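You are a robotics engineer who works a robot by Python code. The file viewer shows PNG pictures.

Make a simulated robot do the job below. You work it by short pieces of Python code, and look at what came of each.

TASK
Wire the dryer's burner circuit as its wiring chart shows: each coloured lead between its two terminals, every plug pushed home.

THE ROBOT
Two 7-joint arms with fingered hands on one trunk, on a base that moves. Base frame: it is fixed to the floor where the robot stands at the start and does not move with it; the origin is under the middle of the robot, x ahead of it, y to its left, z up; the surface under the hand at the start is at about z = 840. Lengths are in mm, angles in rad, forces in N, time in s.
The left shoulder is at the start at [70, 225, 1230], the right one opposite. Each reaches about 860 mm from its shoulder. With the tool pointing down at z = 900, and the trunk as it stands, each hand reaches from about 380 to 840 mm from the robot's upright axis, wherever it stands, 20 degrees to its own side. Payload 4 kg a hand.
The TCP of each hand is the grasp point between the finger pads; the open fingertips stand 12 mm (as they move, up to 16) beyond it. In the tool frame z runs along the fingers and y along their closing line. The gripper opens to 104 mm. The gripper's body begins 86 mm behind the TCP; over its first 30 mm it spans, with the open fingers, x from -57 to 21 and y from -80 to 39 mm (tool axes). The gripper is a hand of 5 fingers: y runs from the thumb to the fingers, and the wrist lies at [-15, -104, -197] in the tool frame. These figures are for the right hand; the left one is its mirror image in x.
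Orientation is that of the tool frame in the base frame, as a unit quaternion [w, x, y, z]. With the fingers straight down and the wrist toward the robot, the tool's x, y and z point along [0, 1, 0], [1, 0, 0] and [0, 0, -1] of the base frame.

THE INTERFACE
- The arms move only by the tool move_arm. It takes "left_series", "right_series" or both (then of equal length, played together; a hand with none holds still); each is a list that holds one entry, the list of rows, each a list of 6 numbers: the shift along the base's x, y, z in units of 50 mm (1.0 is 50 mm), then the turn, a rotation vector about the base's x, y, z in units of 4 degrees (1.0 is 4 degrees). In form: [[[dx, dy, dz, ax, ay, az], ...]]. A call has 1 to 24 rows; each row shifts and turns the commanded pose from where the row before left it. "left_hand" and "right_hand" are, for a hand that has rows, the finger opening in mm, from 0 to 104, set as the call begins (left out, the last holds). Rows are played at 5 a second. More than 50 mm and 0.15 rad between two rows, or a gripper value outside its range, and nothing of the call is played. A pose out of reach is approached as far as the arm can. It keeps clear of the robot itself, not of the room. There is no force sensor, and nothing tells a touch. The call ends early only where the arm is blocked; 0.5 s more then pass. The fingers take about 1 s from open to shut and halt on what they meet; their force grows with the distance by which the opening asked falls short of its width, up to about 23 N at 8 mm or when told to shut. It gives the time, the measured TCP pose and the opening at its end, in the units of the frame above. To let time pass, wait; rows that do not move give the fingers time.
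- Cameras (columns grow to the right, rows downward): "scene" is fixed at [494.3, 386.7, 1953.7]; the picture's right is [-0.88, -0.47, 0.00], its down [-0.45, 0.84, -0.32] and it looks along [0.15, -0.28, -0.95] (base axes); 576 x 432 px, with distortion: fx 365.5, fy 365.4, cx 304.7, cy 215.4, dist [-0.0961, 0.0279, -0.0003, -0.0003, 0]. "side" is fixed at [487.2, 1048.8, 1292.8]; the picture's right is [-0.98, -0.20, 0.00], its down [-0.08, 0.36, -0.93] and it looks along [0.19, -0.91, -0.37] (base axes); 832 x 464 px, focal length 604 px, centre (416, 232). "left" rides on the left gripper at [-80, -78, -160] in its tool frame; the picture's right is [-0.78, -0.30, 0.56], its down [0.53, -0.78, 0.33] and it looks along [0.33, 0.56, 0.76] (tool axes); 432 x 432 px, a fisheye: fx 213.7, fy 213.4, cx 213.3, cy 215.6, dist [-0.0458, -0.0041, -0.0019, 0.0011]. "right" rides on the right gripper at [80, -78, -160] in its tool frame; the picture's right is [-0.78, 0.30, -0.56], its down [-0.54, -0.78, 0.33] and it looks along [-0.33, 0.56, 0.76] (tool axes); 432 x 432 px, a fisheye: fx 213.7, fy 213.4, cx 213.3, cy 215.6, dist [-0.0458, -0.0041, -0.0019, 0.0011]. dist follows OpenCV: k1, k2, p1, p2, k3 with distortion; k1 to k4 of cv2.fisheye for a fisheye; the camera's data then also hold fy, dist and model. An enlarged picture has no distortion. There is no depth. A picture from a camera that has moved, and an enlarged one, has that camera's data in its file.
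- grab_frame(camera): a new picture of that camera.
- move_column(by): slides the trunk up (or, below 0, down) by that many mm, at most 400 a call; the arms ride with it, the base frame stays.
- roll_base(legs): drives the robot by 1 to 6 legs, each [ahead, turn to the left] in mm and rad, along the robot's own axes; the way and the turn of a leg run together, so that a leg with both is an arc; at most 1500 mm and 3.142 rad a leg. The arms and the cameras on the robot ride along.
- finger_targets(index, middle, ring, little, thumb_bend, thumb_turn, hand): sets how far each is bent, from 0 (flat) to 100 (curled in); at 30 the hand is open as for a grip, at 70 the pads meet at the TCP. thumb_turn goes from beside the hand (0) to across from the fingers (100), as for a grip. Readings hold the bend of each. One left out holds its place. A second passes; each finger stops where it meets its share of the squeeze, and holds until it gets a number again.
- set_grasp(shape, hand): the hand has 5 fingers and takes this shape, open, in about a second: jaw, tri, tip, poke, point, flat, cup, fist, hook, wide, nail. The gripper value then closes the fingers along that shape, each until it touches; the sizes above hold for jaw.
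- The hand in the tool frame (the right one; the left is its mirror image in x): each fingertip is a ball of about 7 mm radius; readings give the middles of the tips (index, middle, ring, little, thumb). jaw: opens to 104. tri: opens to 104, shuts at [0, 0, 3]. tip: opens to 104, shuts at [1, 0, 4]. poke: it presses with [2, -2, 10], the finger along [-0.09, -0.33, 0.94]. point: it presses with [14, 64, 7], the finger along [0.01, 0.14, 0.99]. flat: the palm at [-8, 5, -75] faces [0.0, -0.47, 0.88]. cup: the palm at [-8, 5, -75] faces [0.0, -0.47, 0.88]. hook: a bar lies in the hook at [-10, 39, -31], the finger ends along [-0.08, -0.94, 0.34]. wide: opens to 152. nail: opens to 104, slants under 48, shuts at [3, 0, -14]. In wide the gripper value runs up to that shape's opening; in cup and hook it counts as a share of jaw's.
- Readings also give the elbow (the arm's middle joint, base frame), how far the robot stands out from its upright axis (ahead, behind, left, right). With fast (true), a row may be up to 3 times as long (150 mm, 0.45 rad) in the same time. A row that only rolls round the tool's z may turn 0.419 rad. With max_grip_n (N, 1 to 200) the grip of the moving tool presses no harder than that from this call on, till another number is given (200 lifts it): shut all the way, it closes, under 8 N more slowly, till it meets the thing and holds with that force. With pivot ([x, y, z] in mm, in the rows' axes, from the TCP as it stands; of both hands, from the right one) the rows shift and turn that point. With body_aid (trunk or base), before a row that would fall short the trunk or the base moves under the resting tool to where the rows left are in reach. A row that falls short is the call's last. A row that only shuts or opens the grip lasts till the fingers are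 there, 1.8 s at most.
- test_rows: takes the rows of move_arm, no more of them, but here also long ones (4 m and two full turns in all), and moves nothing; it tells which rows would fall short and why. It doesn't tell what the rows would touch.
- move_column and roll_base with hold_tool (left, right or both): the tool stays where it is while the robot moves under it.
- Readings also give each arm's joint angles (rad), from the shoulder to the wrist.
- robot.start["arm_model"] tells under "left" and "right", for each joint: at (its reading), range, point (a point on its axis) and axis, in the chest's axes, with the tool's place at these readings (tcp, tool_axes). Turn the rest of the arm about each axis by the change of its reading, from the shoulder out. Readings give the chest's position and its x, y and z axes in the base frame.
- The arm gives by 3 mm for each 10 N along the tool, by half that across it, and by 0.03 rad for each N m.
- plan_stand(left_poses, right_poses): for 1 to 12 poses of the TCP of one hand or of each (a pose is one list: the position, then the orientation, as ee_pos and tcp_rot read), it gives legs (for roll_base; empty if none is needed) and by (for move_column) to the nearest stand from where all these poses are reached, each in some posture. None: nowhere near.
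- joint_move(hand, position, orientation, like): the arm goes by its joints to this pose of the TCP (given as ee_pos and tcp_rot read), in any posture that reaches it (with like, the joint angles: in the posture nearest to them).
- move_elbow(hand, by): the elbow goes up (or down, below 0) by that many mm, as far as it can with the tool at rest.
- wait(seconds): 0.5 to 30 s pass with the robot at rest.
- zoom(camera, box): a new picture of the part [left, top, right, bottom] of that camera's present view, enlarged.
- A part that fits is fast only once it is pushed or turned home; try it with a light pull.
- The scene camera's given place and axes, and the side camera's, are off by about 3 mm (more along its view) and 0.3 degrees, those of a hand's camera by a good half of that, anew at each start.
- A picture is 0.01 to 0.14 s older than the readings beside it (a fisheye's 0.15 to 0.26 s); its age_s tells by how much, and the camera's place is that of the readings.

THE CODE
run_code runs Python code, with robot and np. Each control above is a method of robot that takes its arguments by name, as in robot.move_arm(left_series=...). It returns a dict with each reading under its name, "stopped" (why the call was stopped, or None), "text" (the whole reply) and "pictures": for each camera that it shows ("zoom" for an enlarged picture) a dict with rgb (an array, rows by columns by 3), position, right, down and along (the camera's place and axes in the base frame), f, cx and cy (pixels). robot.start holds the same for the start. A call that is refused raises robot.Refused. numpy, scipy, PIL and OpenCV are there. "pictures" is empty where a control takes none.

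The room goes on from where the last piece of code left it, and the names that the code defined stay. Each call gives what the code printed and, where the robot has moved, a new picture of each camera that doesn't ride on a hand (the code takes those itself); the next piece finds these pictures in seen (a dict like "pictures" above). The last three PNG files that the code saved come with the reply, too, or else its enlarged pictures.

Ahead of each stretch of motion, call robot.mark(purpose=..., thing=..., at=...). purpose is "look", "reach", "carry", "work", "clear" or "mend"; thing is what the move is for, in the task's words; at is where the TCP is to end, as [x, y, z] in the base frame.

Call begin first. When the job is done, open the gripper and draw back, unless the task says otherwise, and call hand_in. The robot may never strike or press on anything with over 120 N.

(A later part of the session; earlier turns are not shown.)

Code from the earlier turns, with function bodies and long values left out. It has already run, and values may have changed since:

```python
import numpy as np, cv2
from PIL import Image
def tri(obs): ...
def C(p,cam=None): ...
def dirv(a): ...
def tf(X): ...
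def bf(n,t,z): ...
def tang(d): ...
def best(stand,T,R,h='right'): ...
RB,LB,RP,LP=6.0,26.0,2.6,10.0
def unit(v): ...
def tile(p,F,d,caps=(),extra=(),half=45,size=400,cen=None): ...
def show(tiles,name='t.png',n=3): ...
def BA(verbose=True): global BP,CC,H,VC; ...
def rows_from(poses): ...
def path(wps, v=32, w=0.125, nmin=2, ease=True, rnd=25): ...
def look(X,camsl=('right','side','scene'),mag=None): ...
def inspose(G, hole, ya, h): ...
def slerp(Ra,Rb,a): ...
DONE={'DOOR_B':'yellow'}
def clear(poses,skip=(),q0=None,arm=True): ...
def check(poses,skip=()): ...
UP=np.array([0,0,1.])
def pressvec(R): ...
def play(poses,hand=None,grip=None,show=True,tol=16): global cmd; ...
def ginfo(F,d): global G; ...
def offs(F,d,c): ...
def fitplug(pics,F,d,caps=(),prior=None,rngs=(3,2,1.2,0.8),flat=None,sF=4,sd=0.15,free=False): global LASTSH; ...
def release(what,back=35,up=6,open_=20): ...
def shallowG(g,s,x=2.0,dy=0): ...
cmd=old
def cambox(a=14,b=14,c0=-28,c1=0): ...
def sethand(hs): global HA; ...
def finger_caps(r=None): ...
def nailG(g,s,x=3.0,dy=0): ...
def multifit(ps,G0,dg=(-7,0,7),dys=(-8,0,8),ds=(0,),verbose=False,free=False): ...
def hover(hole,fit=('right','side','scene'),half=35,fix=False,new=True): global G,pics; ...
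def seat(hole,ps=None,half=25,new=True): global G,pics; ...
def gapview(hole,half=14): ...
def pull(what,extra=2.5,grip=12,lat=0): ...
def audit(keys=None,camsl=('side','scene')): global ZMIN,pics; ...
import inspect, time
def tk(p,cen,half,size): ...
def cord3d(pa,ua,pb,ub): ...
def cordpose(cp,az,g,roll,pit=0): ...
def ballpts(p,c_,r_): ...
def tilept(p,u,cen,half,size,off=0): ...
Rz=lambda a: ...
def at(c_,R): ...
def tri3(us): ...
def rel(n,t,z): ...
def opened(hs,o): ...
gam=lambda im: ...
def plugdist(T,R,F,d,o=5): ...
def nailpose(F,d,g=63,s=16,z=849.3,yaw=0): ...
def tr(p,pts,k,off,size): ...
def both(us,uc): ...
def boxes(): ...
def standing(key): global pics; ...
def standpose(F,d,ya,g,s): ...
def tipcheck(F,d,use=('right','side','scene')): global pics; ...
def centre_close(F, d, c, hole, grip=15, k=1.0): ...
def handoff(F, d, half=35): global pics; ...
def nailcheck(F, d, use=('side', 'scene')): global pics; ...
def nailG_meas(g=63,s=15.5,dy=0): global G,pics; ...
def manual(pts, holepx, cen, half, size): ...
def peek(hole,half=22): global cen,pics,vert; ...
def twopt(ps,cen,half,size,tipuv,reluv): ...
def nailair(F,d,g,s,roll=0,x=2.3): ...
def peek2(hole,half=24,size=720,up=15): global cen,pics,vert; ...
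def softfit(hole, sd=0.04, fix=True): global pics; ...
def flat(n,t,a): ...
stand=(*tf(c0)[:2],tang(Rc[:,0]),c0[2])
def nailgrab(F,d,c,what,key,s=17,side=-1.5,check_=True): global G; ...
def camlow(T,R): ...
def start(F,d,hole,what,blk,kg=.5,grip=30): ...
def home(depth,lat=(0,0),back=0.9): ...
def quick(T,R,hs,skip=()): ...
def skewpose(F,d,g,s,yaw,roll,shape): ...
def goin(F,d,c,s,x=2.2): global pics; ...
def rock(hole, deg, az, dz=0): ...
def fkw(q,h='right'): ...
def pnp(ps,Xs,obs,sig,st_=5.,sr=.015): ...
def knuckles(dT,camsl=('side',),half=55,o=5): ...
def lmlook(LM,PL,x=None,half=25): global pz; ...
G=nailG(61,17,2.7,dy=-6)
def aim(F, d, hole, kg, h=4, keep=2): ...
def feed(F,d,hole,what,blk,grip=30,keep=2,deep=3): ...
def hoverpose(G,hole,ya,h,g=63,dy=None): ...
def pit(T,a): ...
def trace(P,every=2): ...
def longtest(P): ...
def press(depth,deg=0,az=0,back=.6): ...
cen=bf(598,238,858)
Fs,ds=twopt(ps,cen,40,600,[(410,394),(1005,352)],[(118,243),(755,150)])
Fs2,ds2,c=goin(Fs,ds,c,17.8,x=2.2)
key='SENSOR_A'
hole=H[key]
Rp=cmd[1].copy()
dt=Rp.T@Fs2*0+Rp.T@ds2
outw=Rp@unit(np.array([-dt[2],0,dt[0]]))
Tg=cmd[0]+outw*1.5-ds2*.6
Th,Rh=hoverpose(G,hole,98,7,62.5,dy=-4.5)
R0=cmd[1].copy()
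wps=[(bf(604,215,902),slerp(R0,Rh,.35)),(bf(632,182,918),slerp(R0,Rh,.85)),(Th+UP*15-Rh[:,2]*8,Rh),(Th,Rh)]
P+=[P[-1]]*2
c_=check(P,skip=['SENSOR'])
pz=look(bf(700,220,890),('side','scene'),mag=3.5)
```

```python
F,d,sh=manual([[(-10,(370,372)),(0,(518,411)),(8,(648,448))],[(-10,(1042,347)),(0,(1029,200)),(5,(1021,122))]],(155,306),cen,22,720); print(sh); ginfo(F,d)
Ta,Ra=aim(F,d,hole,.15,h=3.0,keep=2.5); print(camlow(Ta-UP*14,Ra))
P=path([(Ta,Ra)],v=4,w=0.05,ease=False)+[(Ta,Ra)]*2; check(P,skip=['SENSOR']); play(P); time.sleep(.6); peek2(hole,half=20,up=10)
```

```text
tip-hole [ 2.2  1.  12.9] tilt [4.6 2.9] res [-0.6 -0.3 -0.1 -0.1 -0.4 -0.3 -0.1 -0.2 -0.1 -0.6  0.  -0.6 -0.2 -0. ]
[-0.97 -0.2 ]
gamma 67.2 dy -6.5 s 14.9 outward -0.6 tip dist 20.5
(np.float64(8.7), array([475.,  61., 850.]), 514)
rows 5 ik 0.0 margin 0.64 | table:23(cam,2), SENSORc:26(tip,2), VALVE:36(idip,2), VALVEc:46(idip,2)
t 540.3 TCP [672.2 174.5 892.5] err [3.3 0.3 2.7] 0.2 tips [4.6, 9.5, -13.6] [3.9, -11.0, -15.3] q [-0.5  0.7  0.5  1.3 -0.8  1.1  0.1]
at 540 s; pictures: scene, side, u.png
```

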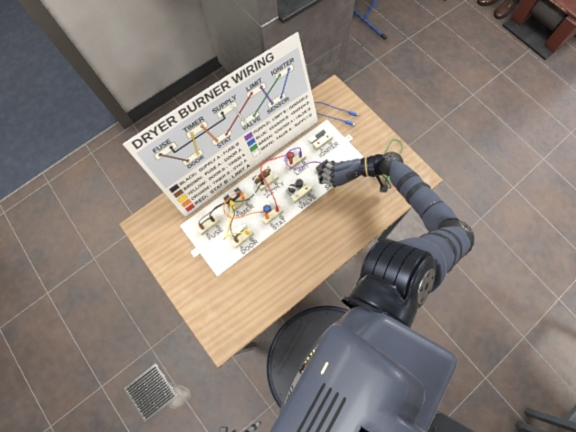

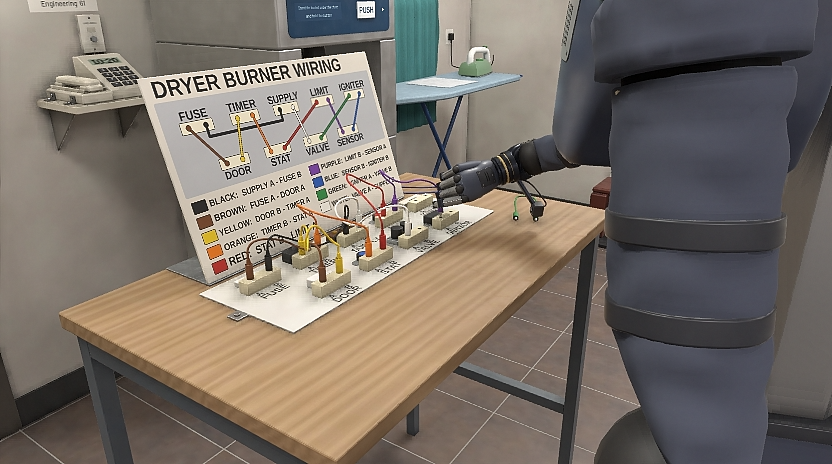

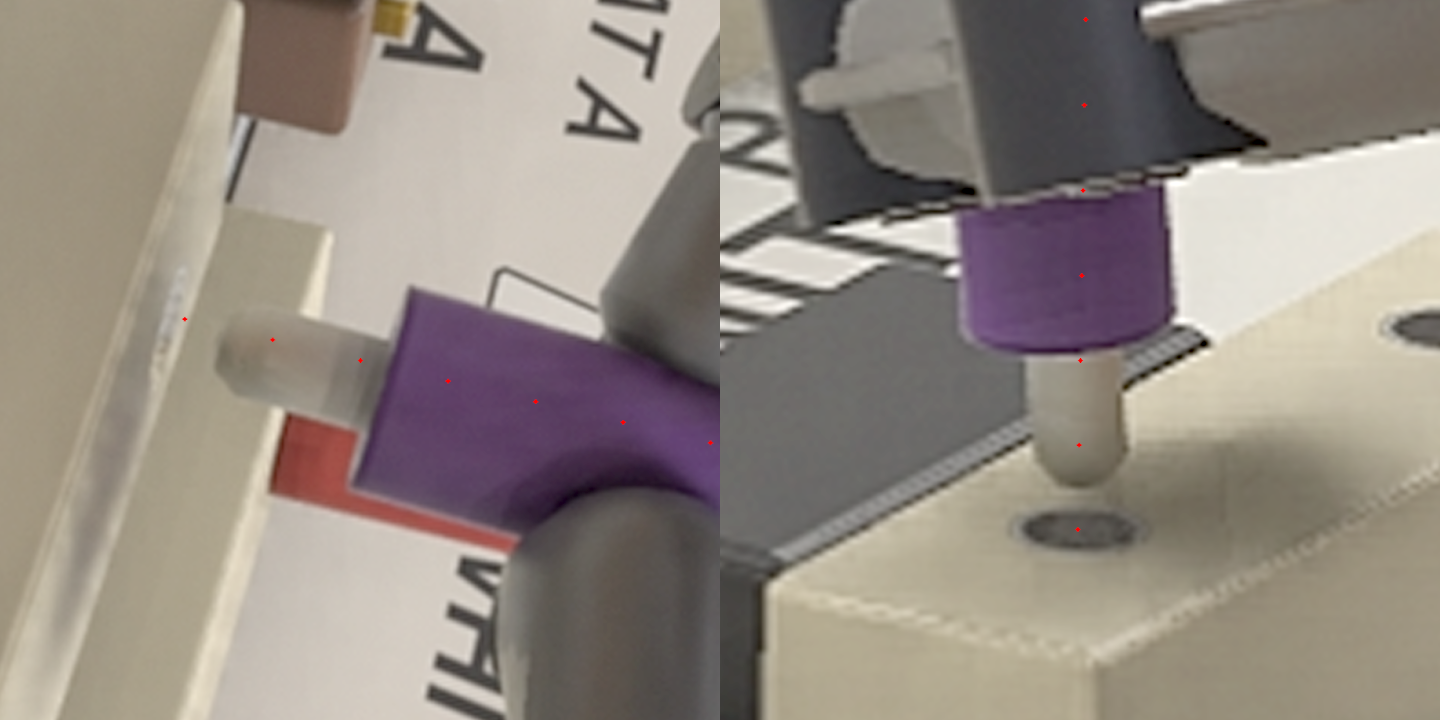

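```python
F,d,sh=manual([[(-10,(219,345)),(0,(382,387)),(8,(526,426))],[(-10,(1083,486)),(0,(1069,322)),(5,(1063,237))]],(170,325),cen,20,720)
feed(F,d,hole,'purple plug into SENSOR A','SENSOR',grip=16,deep=1.5)
```

```text
tip-hole [ 0.  -0.5  2.4] tilt [4.9 1.6] res [-0.5 -0.2  0.1  0.  -0.2 -0.2 -0.   0.   0.  -0.3 -0.  -0.3 -0.1  0. ]
rows 9 ik 0.0 margin 0.66 | table:14(cam,7), SENSORc:20(tip,7), VALVE:30(idip,7), VALVEc:44(idip,7)
lat [-2.2 -0.3  0. ] camera (np.float64(8.8), array([473.,  62., 850.]), 512)
t 542.4 TCP [670.3 174.6 885. ] err [3.6 0.3 4.1] 0.2 tips [4.6, 9.5, -13.6] [1.3, -11.9, -15.0] q [-0.5  0.7  0.5  1.3 -0.8  1.1  0.1]
at 543 s; pictures: scene, side, t.png
```

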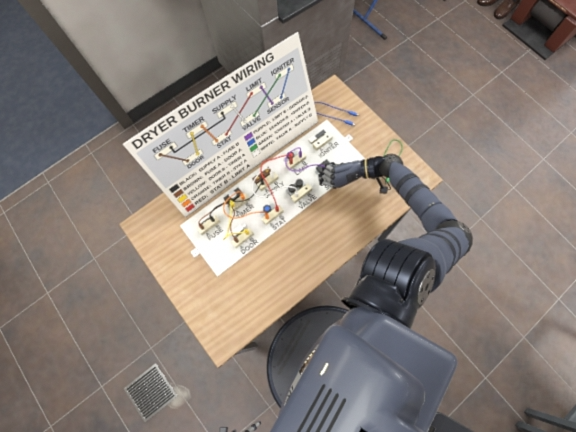

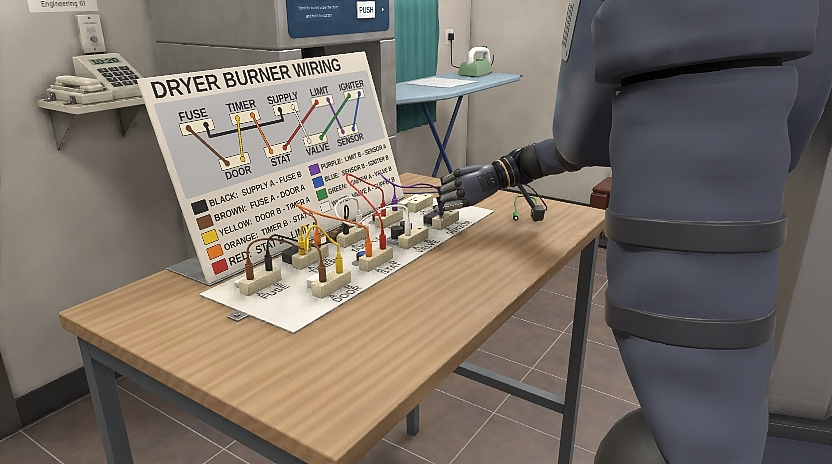

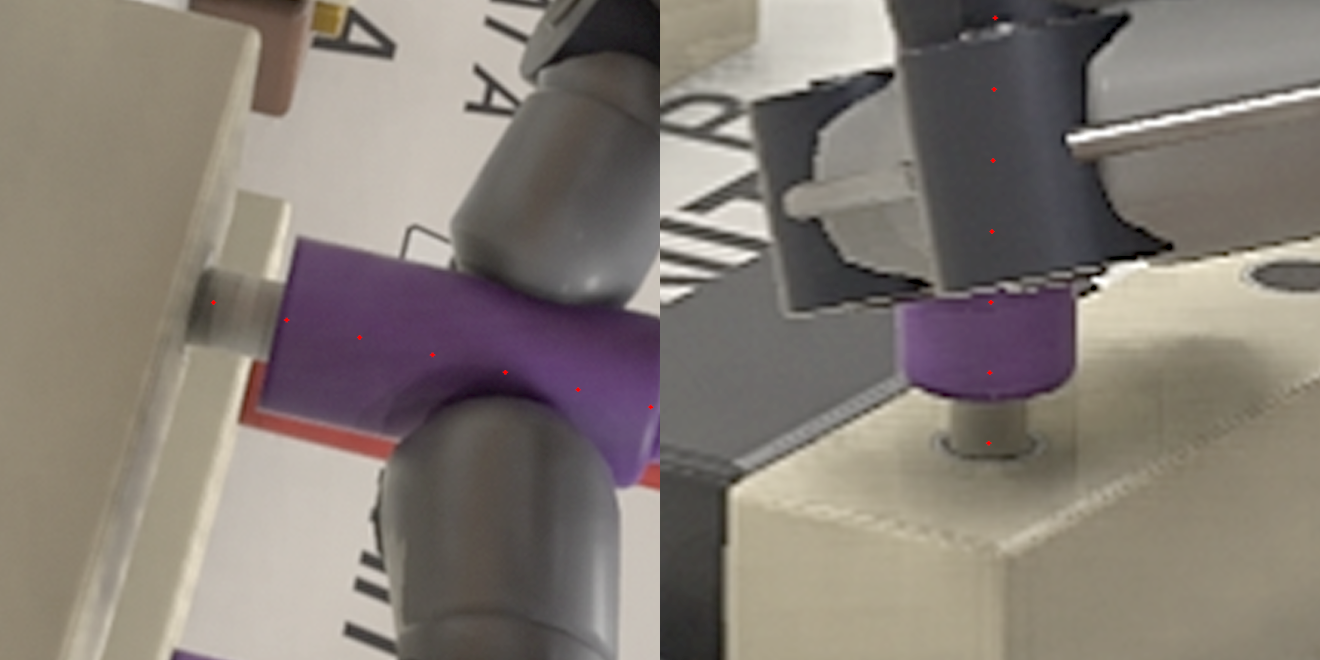

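```python
cmd_=cmd[0].copy(); Ra=cmd[1]; T1=cmd[0]+dirv(-85)*.7+dirv(188)*.7; print(camlow(T1-UP*8.5,Ra))
play([(T1-UP*8.5*a,Ra) for a in(0,.16,.38,.6,.81,1,1,1)],hand=0,grip=30); time.sleep(.6); peek(hole)
```

```text
(np.float64(5.3), array([472.,  61., 846.]), 511)
t 544.2 TCP [669.7 174.8 877.9] err [3.6 1.2 5.5] 0.2 tips [4.6, 9.5, -13.6] [1.3, -11.9, -15.0] q [-0.5  0.7  0.5  1.2 -0.8  1.1  0.1]
at 544 s; pictures: scene, side, t.png
```

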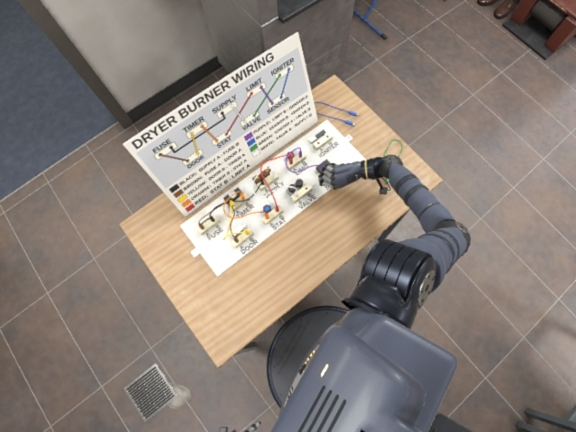

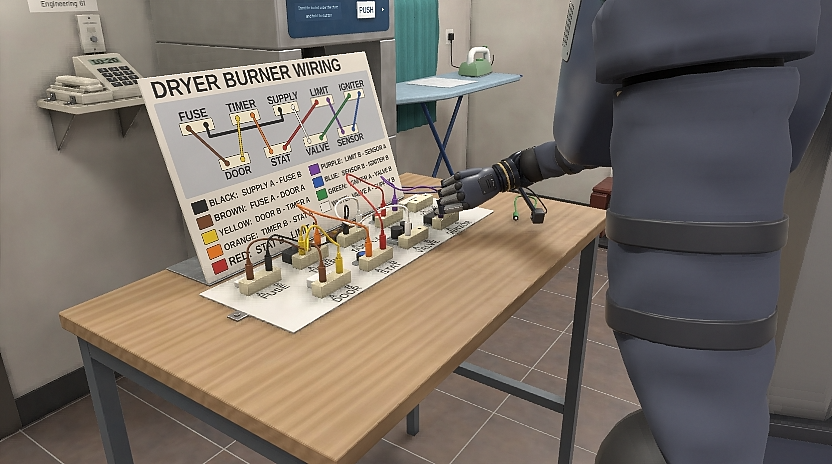

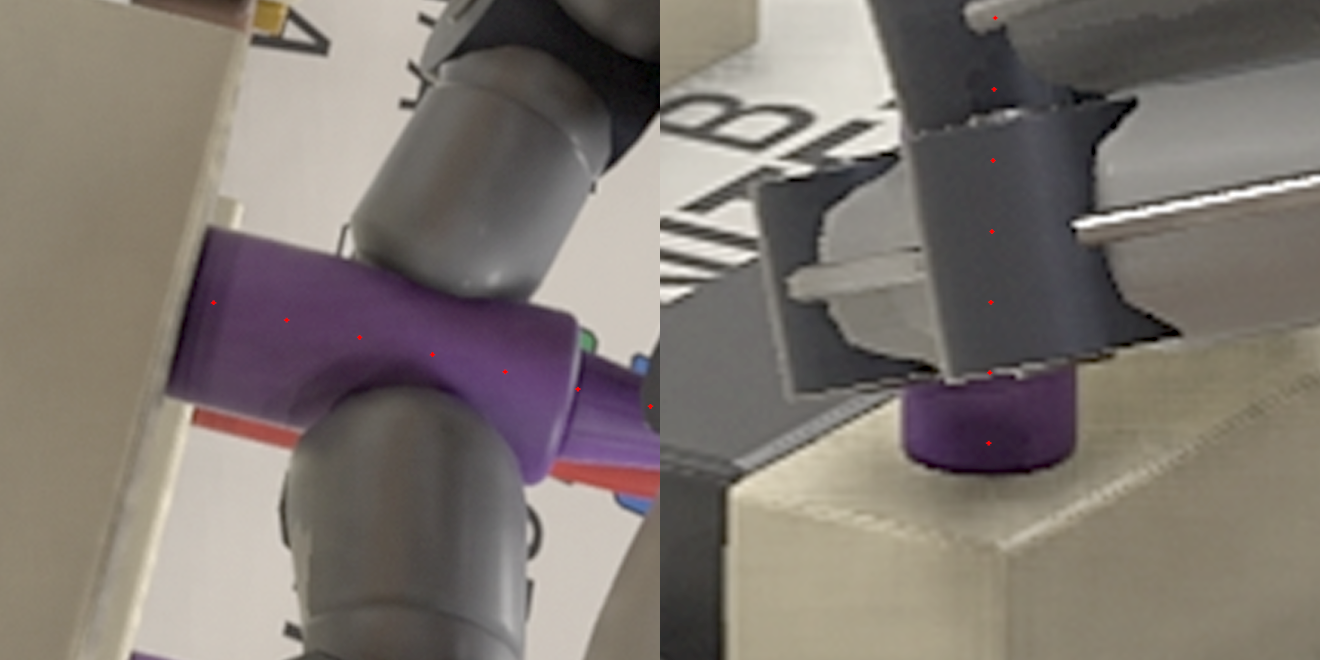

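```python
T1=cmd[0]-UP*1.2; play([(T1,cmd[1])]*2)
pull('purple plug in SENSOR A',extra=-1.5,grip=14); peek(hole)
pz=look(bf(680,180,900),('side','scene'),mag=3.5)
Image.fromarray(pz[0]['rgb']).save('b.png'); Image.fromarray(pz[1]['rgb']).save('c.png')
```

```text
t 544.7 TCP [669.4 174.9 877.6] err [3.4 1.3 6.4] 0.2 tips [4.6, 9.5, -13.6] [1.3, -11.9, -15.0] q [-0.5  0.6  0.5  1.2 -0.8  1.1  0.1]
t 546.2 TCP [668.5 173.5 879.4] err [ 2.4 -0.   2.5] 0.2 tips [7.1, 9.2, -12.4] [2.0, -12.0, -15.4] q [-0.5  0.6  0.5  1.2 -0.8  1.1  0.1]
at 546 s; pictures: scene, side, t.png, b.png, c.png
```

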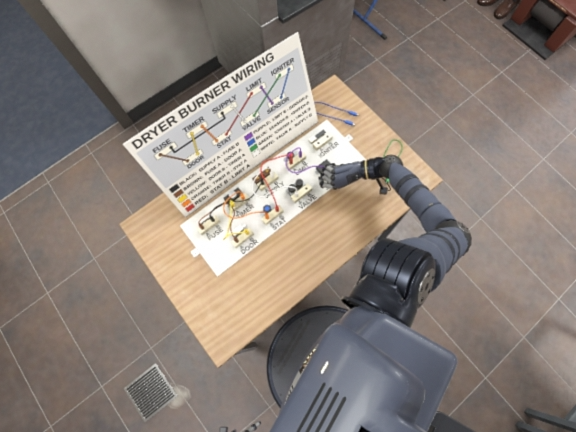

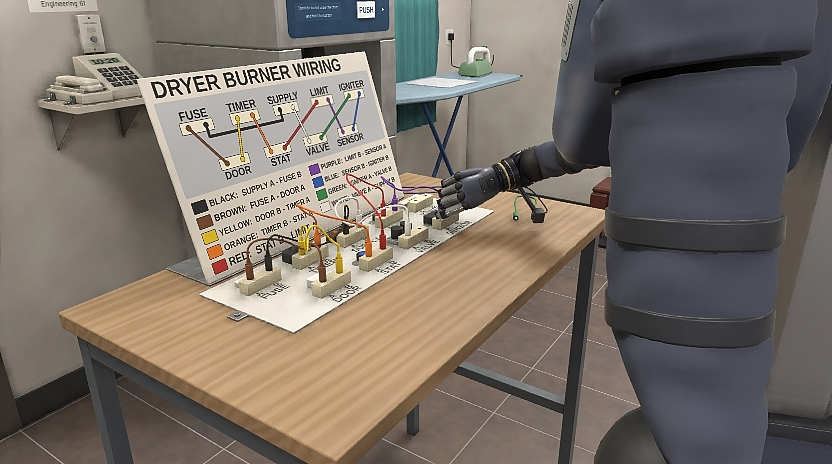

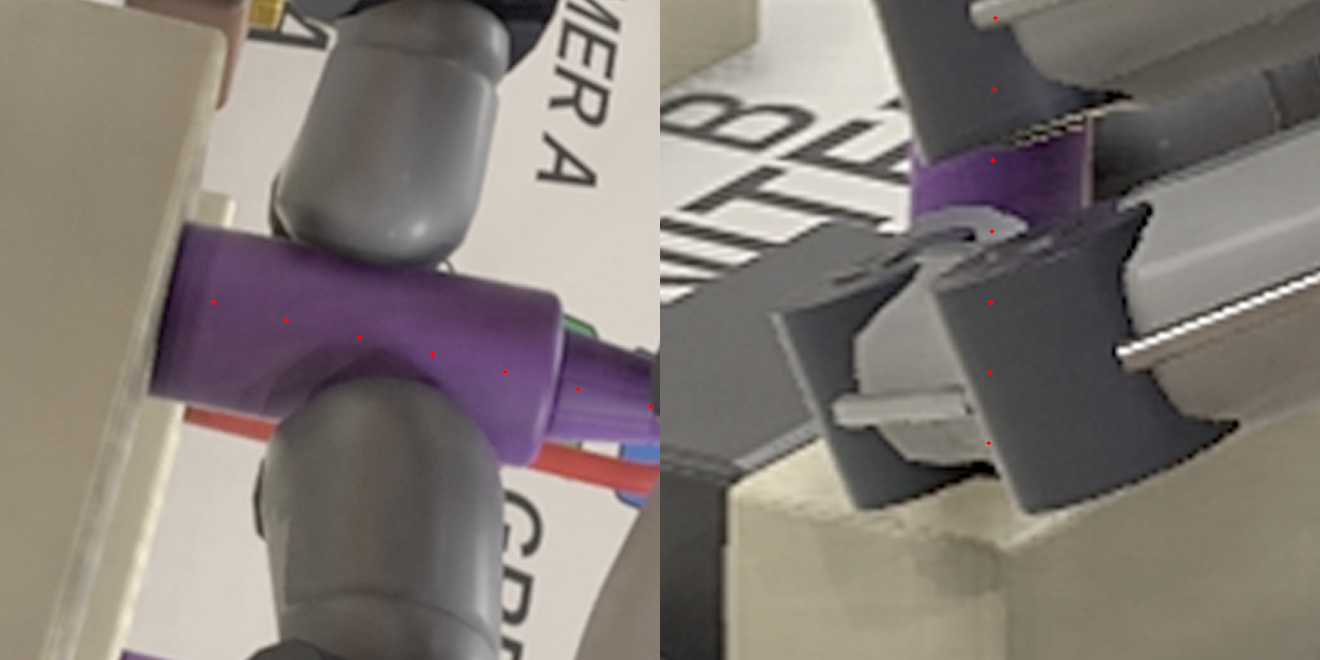

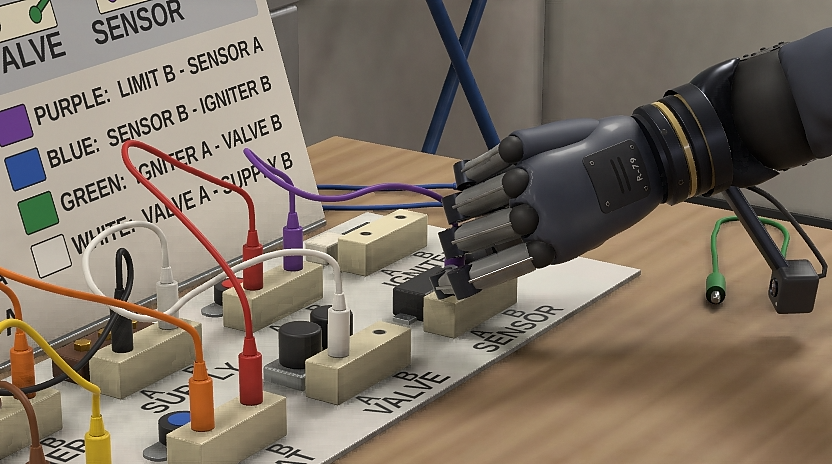

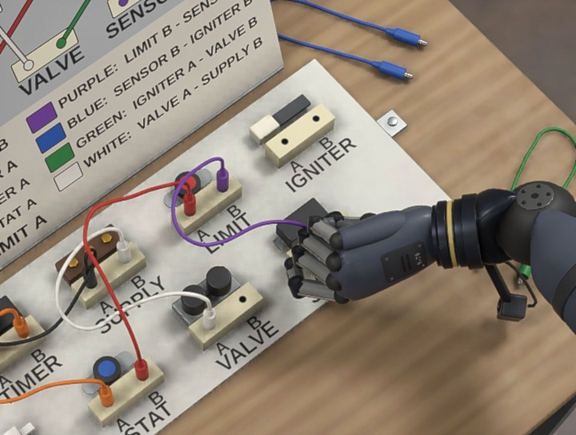

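```python
DONE['SENSOR_A']=1
Tr=release('purple plug in SENSOR A',back=38,up=12,open_=19)
P=path([(cmd[0]-cmd[1][:,2]*13+UP*2,cmd[1]),(Tr,cmd[1])],v=16,rnd=8); check(P,skip=['SENSOR','plug SENSOR_A']); play(P); time.sleep(.6)
cen=bf(535,18,847); ps=look(cen,('side','scene')); show([tile(p,None,None,half=50,size=600,cen=cen) for p in ps],'b.png')
audit(['SENSOR_A','LIMIT_B'])
```

```text
t 547.2 TCP [669.1 173.9 880.6] err [1.6 0.3 1.2] 0.2 tips [6.0, 16.5, -12.5] [2.6, -18.4, -14.6] q [-0.5  0.7  0.5  1.2 -0.8  1.1  0.1]
rows 5 ik 0.0 margin 0.63 | table:16(cam,0), SENSORc:25(tip,0), VALVE:33(idip,0), VALVEc:48(idip,0)
t 548.7 TCP [636.3 168.5 910. ] err [2.1 1.7 1.6] 0.2 tips [3.2, 17.3, -12.8] [2.6, -18.4, -14.6] q [-0.7  0.6  0.6  1.4 -0.8  1.1  0.1]
SENSOR_A front-hole [ 0.09 -0.34 -0.1 ] tilt(n,t) [-1.3  1.4] sh [0. 0.] scores [(79, -0.1), (77, -0.1)]
LIMIT_B front-hole [ 0.14 -0.14 -0.08] tilt(n,t) [-1.   0.3] sh [0. 0.] scores [(74, -0.1), (74, -0.1)]
at 549 s; pictures: scene, side, b.png, t.png
```

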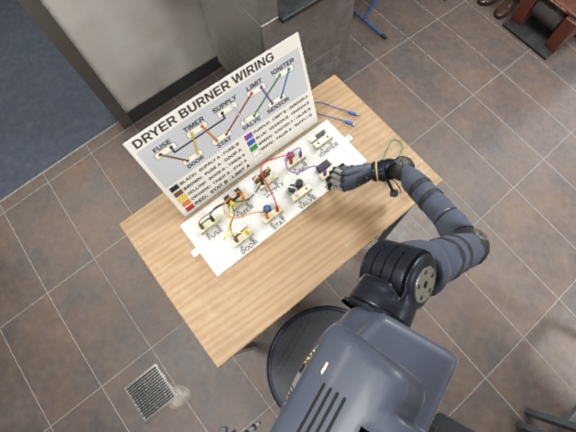

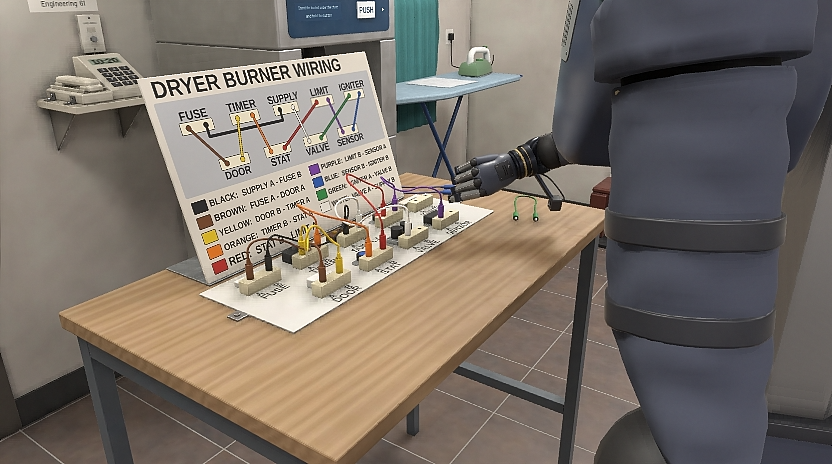

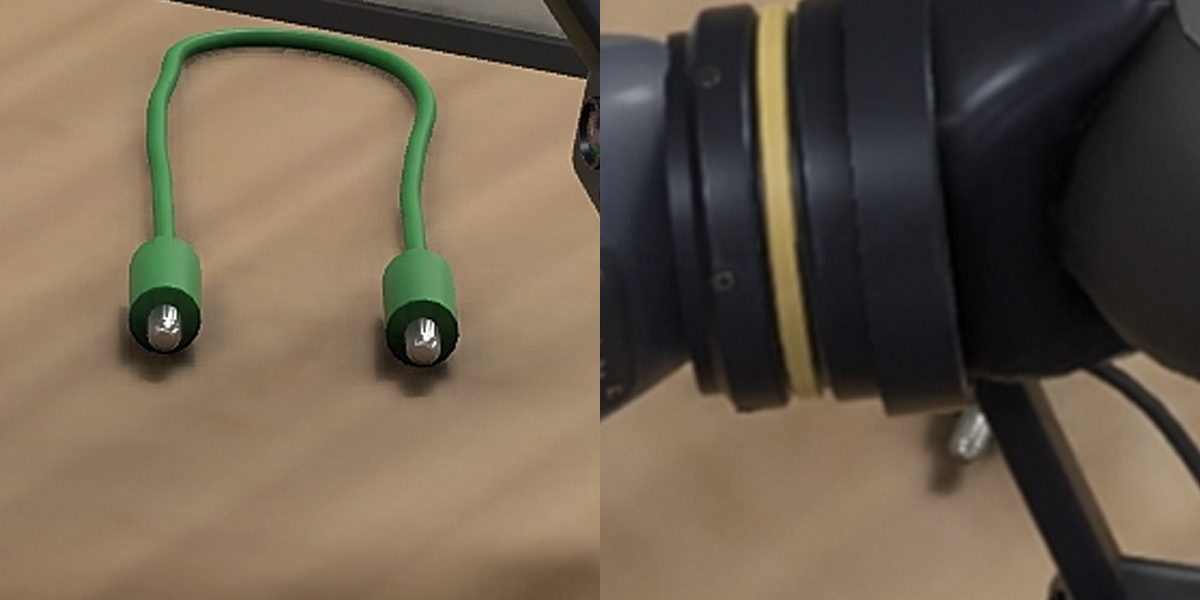

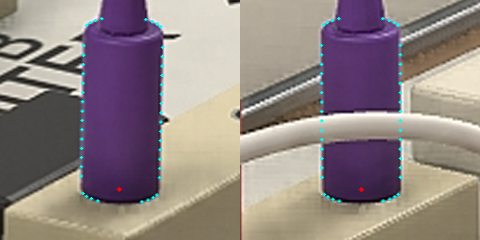

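```python
A_=tri([(C(ps[0]),tilept(ps[0],(423,346),cen,50,600,0)),(C(ps[1]),tilept(ps[1],(963,452),cen,50,600,600))]); print(tf(A_[0]),A_[1])
fl=lambda F,d:[(F[2]-847.0)/.1,d[2]/.005]
Fg2,dg2,n_,e_=fitplug([ps[0]],bf(511.3,22.6,847),dirv(115),prior=fl); print(tf(Fg2),tang(dg2),n_,e_,tf(Fg2+10*dg2))
Fg,dg,n_,e_=fitplug([ps[0]],bf(550,38,847),dirv(115),prior=fl); print(tf(Fg),tang(dg),n_,e_)
show([tile(ps[0],Fg2,dg2,half=25),tile(ps[0],Fg,dg,half=25),tile(ps[1],Fg2,dg2,half=25)],'b.png')
Tp,Rp=nailpose(Fg2,dg2,62.5,17,849.3,-8); Tp=Tp-Rp[:,1]*2.0; print(plugdist(Tp,Rp,Fg,dg),tang(Rp[:,1]))
for o in best(stand,Tp,Rp): print(o[0],round(o[1],2),np.round(o[2],2),o[3].round())
R0=cmd[1].copy()
for ya,fr in ((0,.35),(-25,.15),(-45,.05),(-60,0)):
    Rm=slerp(Rz(ya)@R0,Rp,fr)
    wps=[(bf(590,125,930),Rm),(bf(530,35,905),slerp(Rm,Rp,.85)),(Tp+UP*38,Rp),(Tp+UP*13,Rp)]
    P=path(wps,v=32,w=0.14); print(ya,fr); clear(P); trace(P,30); print(robot.test_rows(right_series=[rows_from(P)[:24]])['text'][:200])
```

```text
[508.2   29.33 847.97] [0. 0.]
[511.72  21.64 847.  ] 114.92211048922411 [63] 0.06451213421171804 [507.51  30.71 847.03]
[549.66  39.44 847.  ] 115.04381754181071 [63] 0.06616428707266478
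-1.1940280526467113 16.92211048922411
True 0.57 [ 0.08  1.36 -1.76  0.78 -2.29 -1.19 -1.92] [ 399.   61. 1251.]
False 0.0 [-0.19  0.93  0.77  0.21 -1.5   1.46 -3.  ] [ 360.   97. 1152.]
True 0.52 [-0.41  0.69  1.01  0.78  1.51 -1.49 -1.21] [ 281.  120. 1110.]
True 0.41 [-0.75  1.    0.26  0.78 -0.58  1.13  1.74] [ 285.   60. 1198.]
True 0.61 [-0.5   0.74  0.85  0.78  1.73 -1.4  -1.21] [ 273.  105. 1127.]
0 0.35
rows 17 ik 0.0 margin 0.53 | table:16(rpip,16), plug SENSOR_A:31(ttip,0), SENSOR:46(tip,0), SENSORc:68(tip,0)
0 [629. 162. 911.] [-0.6  0.5  0.7  1.4 -1.   1.2  0.3] 0.56 0 51.0
16 [516.  10. 848.] [-0.6  0.8  0.8  0.8 -1.3  1.4  2. ] 0.58 0 176.7
every row is in reach
right fingertips at the last pose, as now bent (base frame): [[500.0, -194.0, 863.0], [476.0, -218.0, 887.0], [471.0, -236.0, 888.0], [469.0, -248.0, 888.0], [465.0, -192.0, 864.
-25 0.15
rows 18 ik 0.0 margin 0.53 | table:16(rpip,17), plug SENSOR_A:32(itip,0), SENSOR:48(tip,0), VALVE:69(idip,0)
0 [629. 162. 911.] [-0.6  0.5  0.7  1.5 -1.1  1.2  0.3] 0.56 0 47.6
17 [516.  10. 848.] [-0.6  0.8  0.8  0.8 -1.3  1.4  2. ] 0.58 0 176.7
every row is in reach
right fingertips at the last pose, as now bent (base frame): [[500.0, -194.0, 863.0], [477.0, -218.0, 887.0], [472.0, -236.0, 888.0], [470.0, -249.0, 888.0], [465.0, -192.0, 864.
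-45 0.05
rows 20 ik 0.0 margin 0.43 | table:16(rpip,19), plug SENSOR_A:30(ttip,0), SENSOR:47(tip,0), VALVE:67(idip,0)
0 [630. 163. 910.] [-0.6  0.5  0.7  1.5 -1.1  1.1  0.3] 0.57 0 44.2
19 [516.  10. 848.] [-0.6  0.8  0.8  0.8 -1.3  1.4  2. ] 0.58 0 176.7
every row is in reach
right fingertips at the last pose, as now bent (base frame): [[499.0, -194.0, 863.0], [476.0, -218.0, 888.0], [471.0, -236.0, 888.0], [469.0, -249.0, 888.0], [464.0, -192.0, 864.
-60 0
rows 22 ik 0.0 margin 0.32 | table:16(rpip,21), plug SENSOR_A:29(ttip,0), SENSOR:46(tip,0), VALVE:65(idip,0)
0 [631. 164. 910.] [-0.6  0.5  0.7  1.5 -1.1  1.1  0.2] 0.57 0 42.9
21 [516.  10. 848.] [-0.6  0.8  0.8  0.8 -1.3  1.4  2. ] 0.58 0 176.7
every row is in reach
right fingertips at the last pose, as now bent (base frame): [[500.0, -193.0, 863.0], [476.0, -218.0, 887.0], [471.0, -236.0, 888.0], [469.0, -248.0, 888.0], [465.0, -192.0, 864.
at 549 s; pictures: scene, side, b.png
```

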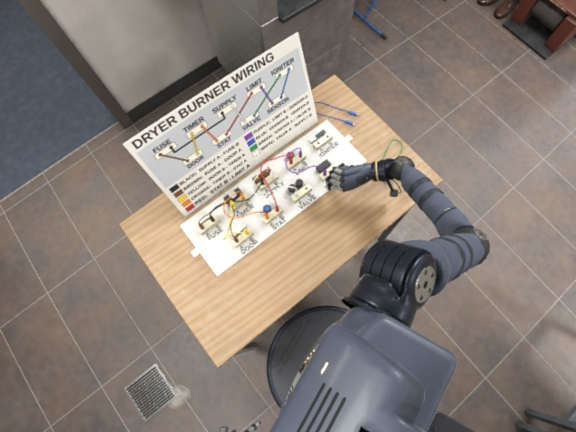

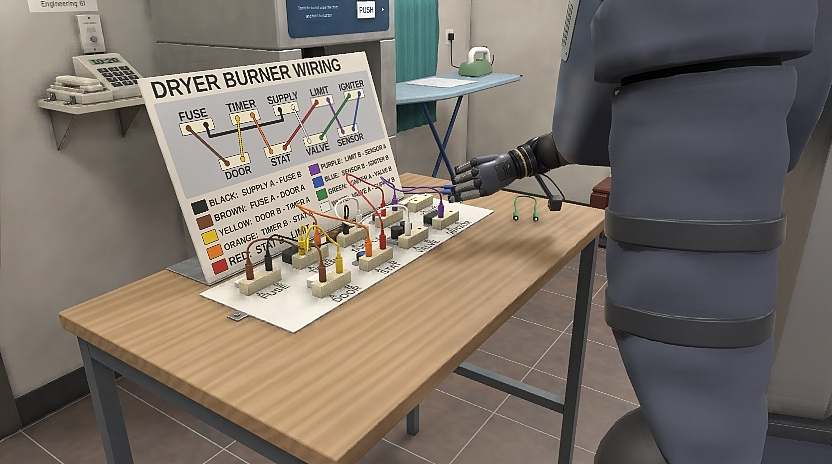

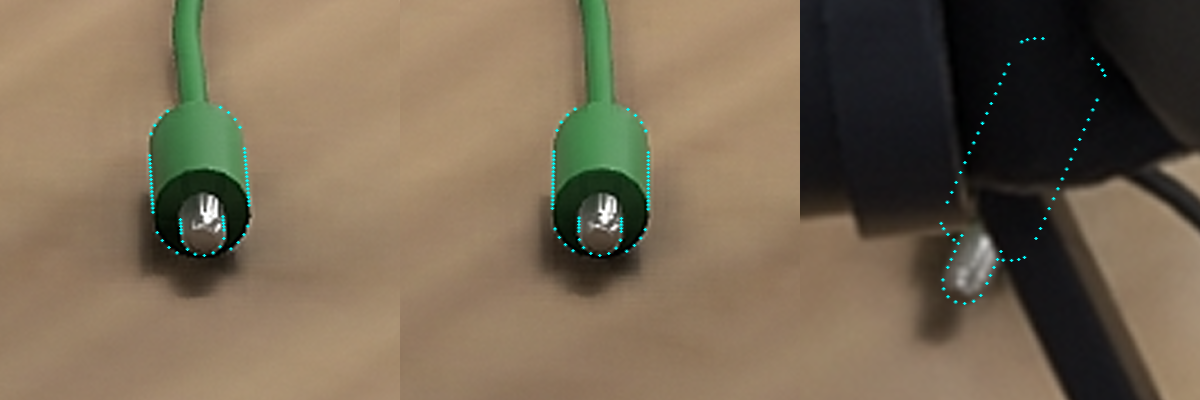

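```python
Rm=slerp(R0,Rp,.3)
wps=[(bf(590,125,925),Rm),(bf(530,35,900),slerp(Rm,Rp,.85)),(Tp+UP*36,Rp),(Tp+UP*13,Rp)]
P=path(wps,v=32,w=0.14); P+=[P[-1]]; c_=check(P); assert c_>5
robot.mark(purpose='reach',thing='green plug',at=list(Tp))
play(P,hand=19); time.sleep(.6)
Fg2,dg2,n_,e_=fitplug(look(Fg2,('side','scene')),Fg2,dg2,prior=fl,caps=finger_caps()); print(tf(Fg2),tang(dg2),n_,e_)
c=nailcheck(Fg2,dg2); print(tf(c).round(1)); offs(Fg2,dg2,c)
```

```text
rows 18 ik 0.0 margin 0.53 | table:16(rpip,16), plug SENSOR_A:32(ttip,0), SENSOR:47(tip,0), SENSORc:69(tip,0)
t 552.6 TCP [519.3   8.5 848.1] err [ 3.2 -1.4 -0.2] 0.2 tips [3.2, 17.3, -12.8] [2.6, -18.4, -14.6] q [-0.7  0.9  0.6  0.8 -0.9  1.2  1.9]
[511.62  21.61 846.99] 115.04217142259574 [62, 63] 0.04663944578849455
tip shift [-0.3 -0.6  2.4] [-0.9 -0.1] edges 49
[519.6   4.1 863.9]
outward 16.8 y 0.2 s 19.2
at 553 s; pictures: scene, side, t.png
```

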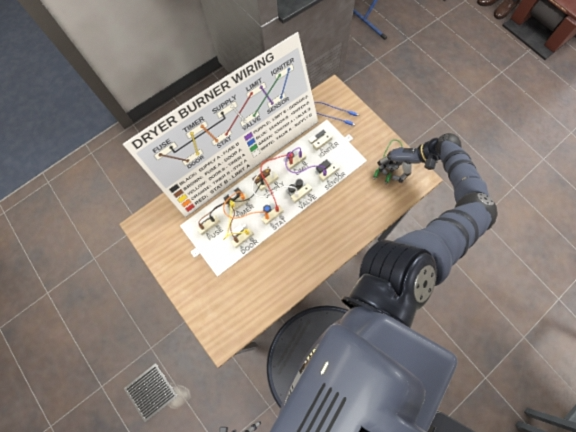

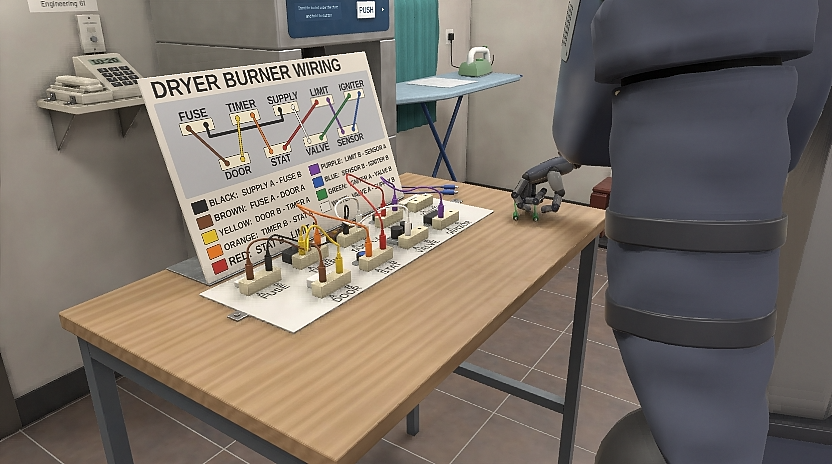

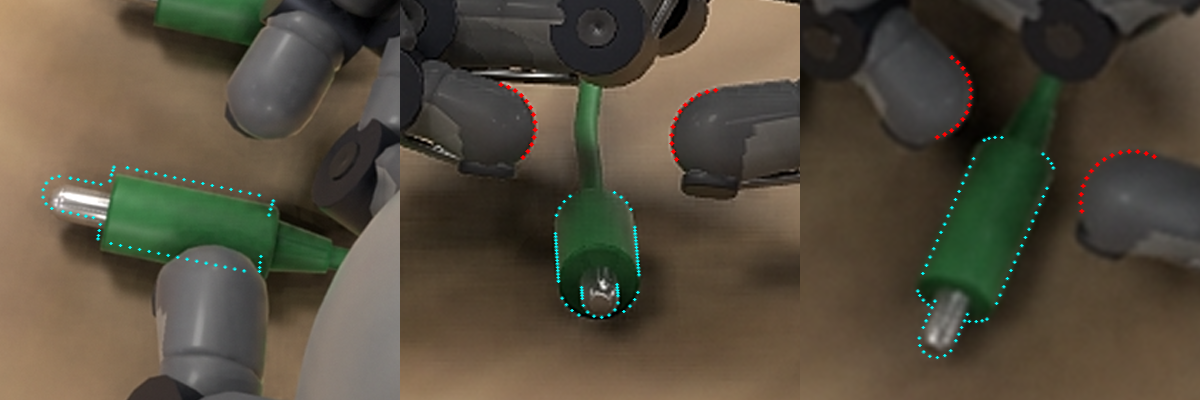

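```python
key='IGNITER_A'; hole=H[key]
nailgrab(Fg2,dg2,c,'green plug',key,s=18,side=-1.5)
F,d=nailG_meas(63,18,-6)
```

```text
rows 4 ik 0.0 margin 0.5 | table:1(rpip,3), SENSOR:127(ipip,3), SENSORc:151(ipip,3), plug SENSOR_A:172(ipip,0)
t 553.6 TCP [515.9   9.1 835.2] err [ 1.6 -1.6  1.6] 0.2 tips [3.2, 17.3, -12.8] [2.6, -18.4, -14.6] q [-0.7  0.9  0.5  0.8 -0.9  1.2  1.9]
tip shift [ 1.4 -0.   1.1] [-0.9  0.1] edges 47
[517.9   5.2 849.7] wanted [517.8   4.9 849.2]
t 555.1 TCP [517.1  10.5 834.1] err [ 2.8 -0.1  1.5] 0.1 tips [3.0, 10.0, -13.8] [3.2, -12.8, -14.6] q [-0.7  0.9  0.5  0.8 -0.9  1.2  1.9]
t 556.4 TCP [518.7  11.5 859.3] err [4.3 0.8 0.7] 0.1 tips [4.3, 10.0, -13.3] [3.2, -12.8, -14.6] q [-0.8  0.9  0.6  0.9 -0.9  1.2  1.9]
score 69 gamma 63.9 dy -6.6 s 16.2 outward 1.4 tip dist 22.8
(array([17.37, -5.31, -5.67]), array([ 0.89, -0.12,  0.44])) [ 0.53 -0.31]
at 556 s; pictures: scene, side, t.png
```

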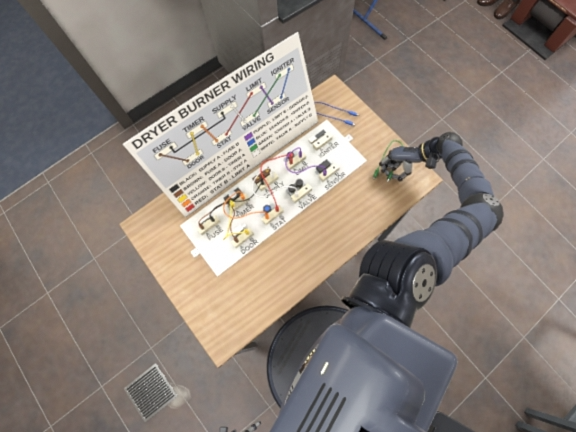

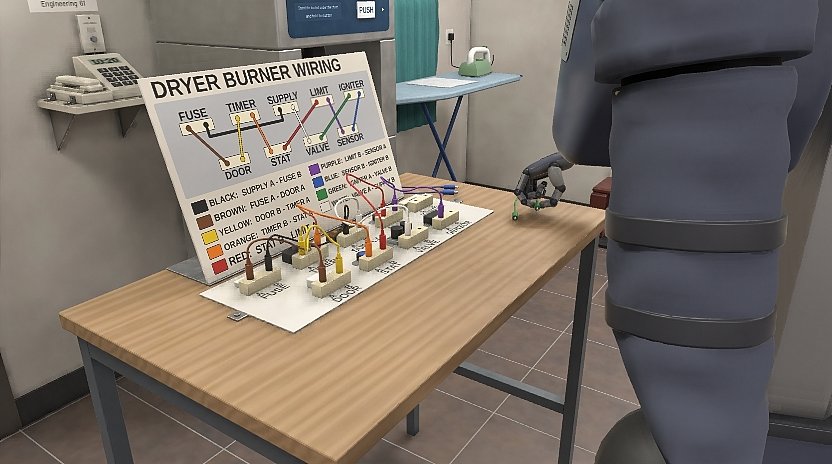

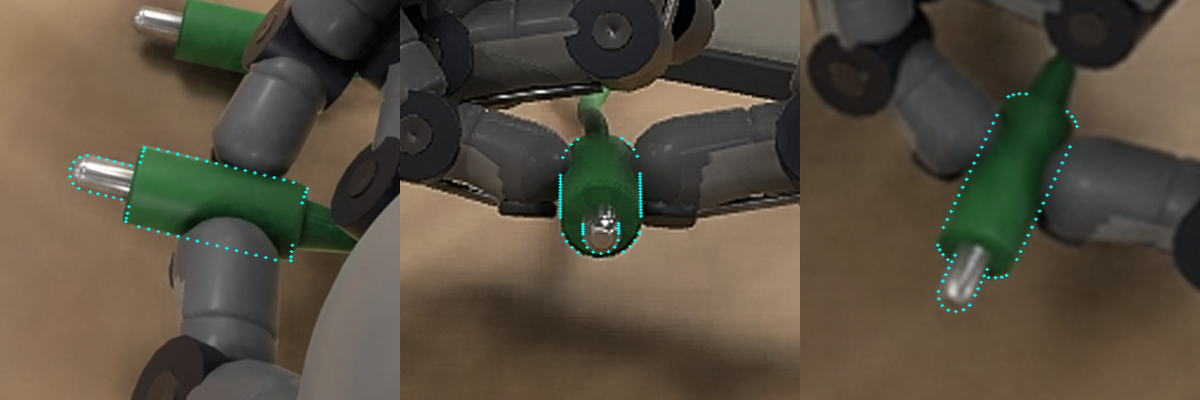

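```python
Th,Rh=hoverpose(nailG(68,16.5,2.5,dy=-3),hole,104,8,62,dy=-4.5); R0=cmd[1].copy()
Tend=inspose(nailG(62,17,3,dy=-4.5),hole,104,-10.5)[0]; print(camlow(Tend,Rh)); clear([(Tend,Rh)],skip=['IGNITER'],q0=np.array([0,.9,0,.7,-.8,1.3,0]))
wps=[(bf(528,18,902),slerp(R0,Rh,.12)),(bf(610,55,940),slerp(R0,Rh,.72)),(bf(725,98,936),Rh),(Th+UP*20-Rh[:,2]*9,Rh),(Th,Rh)]
P=path(wps,v=28,w=0.12,rnd=22); P+=[P[-1]]; c_=check(P,skip=['IGNITER']); assert c_>3; trace(P,4)
play(P,hand=0,grip=16); time.sleep(.6); peek2(hole,half=22,up=12)
pz=look(bf(680,120,890),('side','scene'),mag=3.5)
Image.fromarray(pz[0]['rgb']).save('b.png'); Image.fromarray(pz[1]['rgb']).save('c.png')
```

```text
(np.float64(20.7), array([605.,   3., 862.]), 626)
rows 1 ik 0.0 margin 0.33 | IGNITERc:19(tip,0), table:21(cam,0), plug SENSOR_A:27(imcp,0), LIMIT:31(idip,0)
rows 22 ik 0.0 margin 0.47 | IGNITERc:34(tip,20), table:37(tip,0), plug LIMIT_B:37(idip,20), plug SENSOR_A:38(imcp,20)
0 [518.  13. 870.] [-0.7  0.8  0.8  1.  -1.2  1.3  2. ] 0.47 0 194.5
4 [548.  27. 911.] [-0.6  0.6  1.   1.2 -1.4  1.4  1.7] 0.54 0 197.0
8 [580.  41. 926.] [-0.6  0.6  1.   1.2 -1.3  1.4  1.2] 0.57 0 162.8
12 [618.  58. 939.] [-0.6  0.7  0.9  1.2 -1.1  1.4  0.7] 0.59 0 127.5
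16 [712.  93. 936.] [-0.3  0.9  0.5  0.9 -0.8  1.3  0.2] 0.67 0 81.5
20 [771. 116. 899.] [ 0.1  1.  -0.2  0.5 -0.6  1.4 -0.1] 0.49 0 38.8
21 [771. 116. 899.] [ 0.1  1.  -0.2  0.5 -0.5  1.3 -0.1] 0.49 0 38.8
t 561.3 TCP [773.3 116.4 900.2] err [2.3 0.7 1.5] 0.5 tips [4.3, 10.0, -13.3] [4.1, -11.6, -14.7] q [ 0.1  0.8  0.4  0.5 -1.1  1.5  0. ]
at 561 s; pictures: scene, side, u.png, b.png, c.png
```

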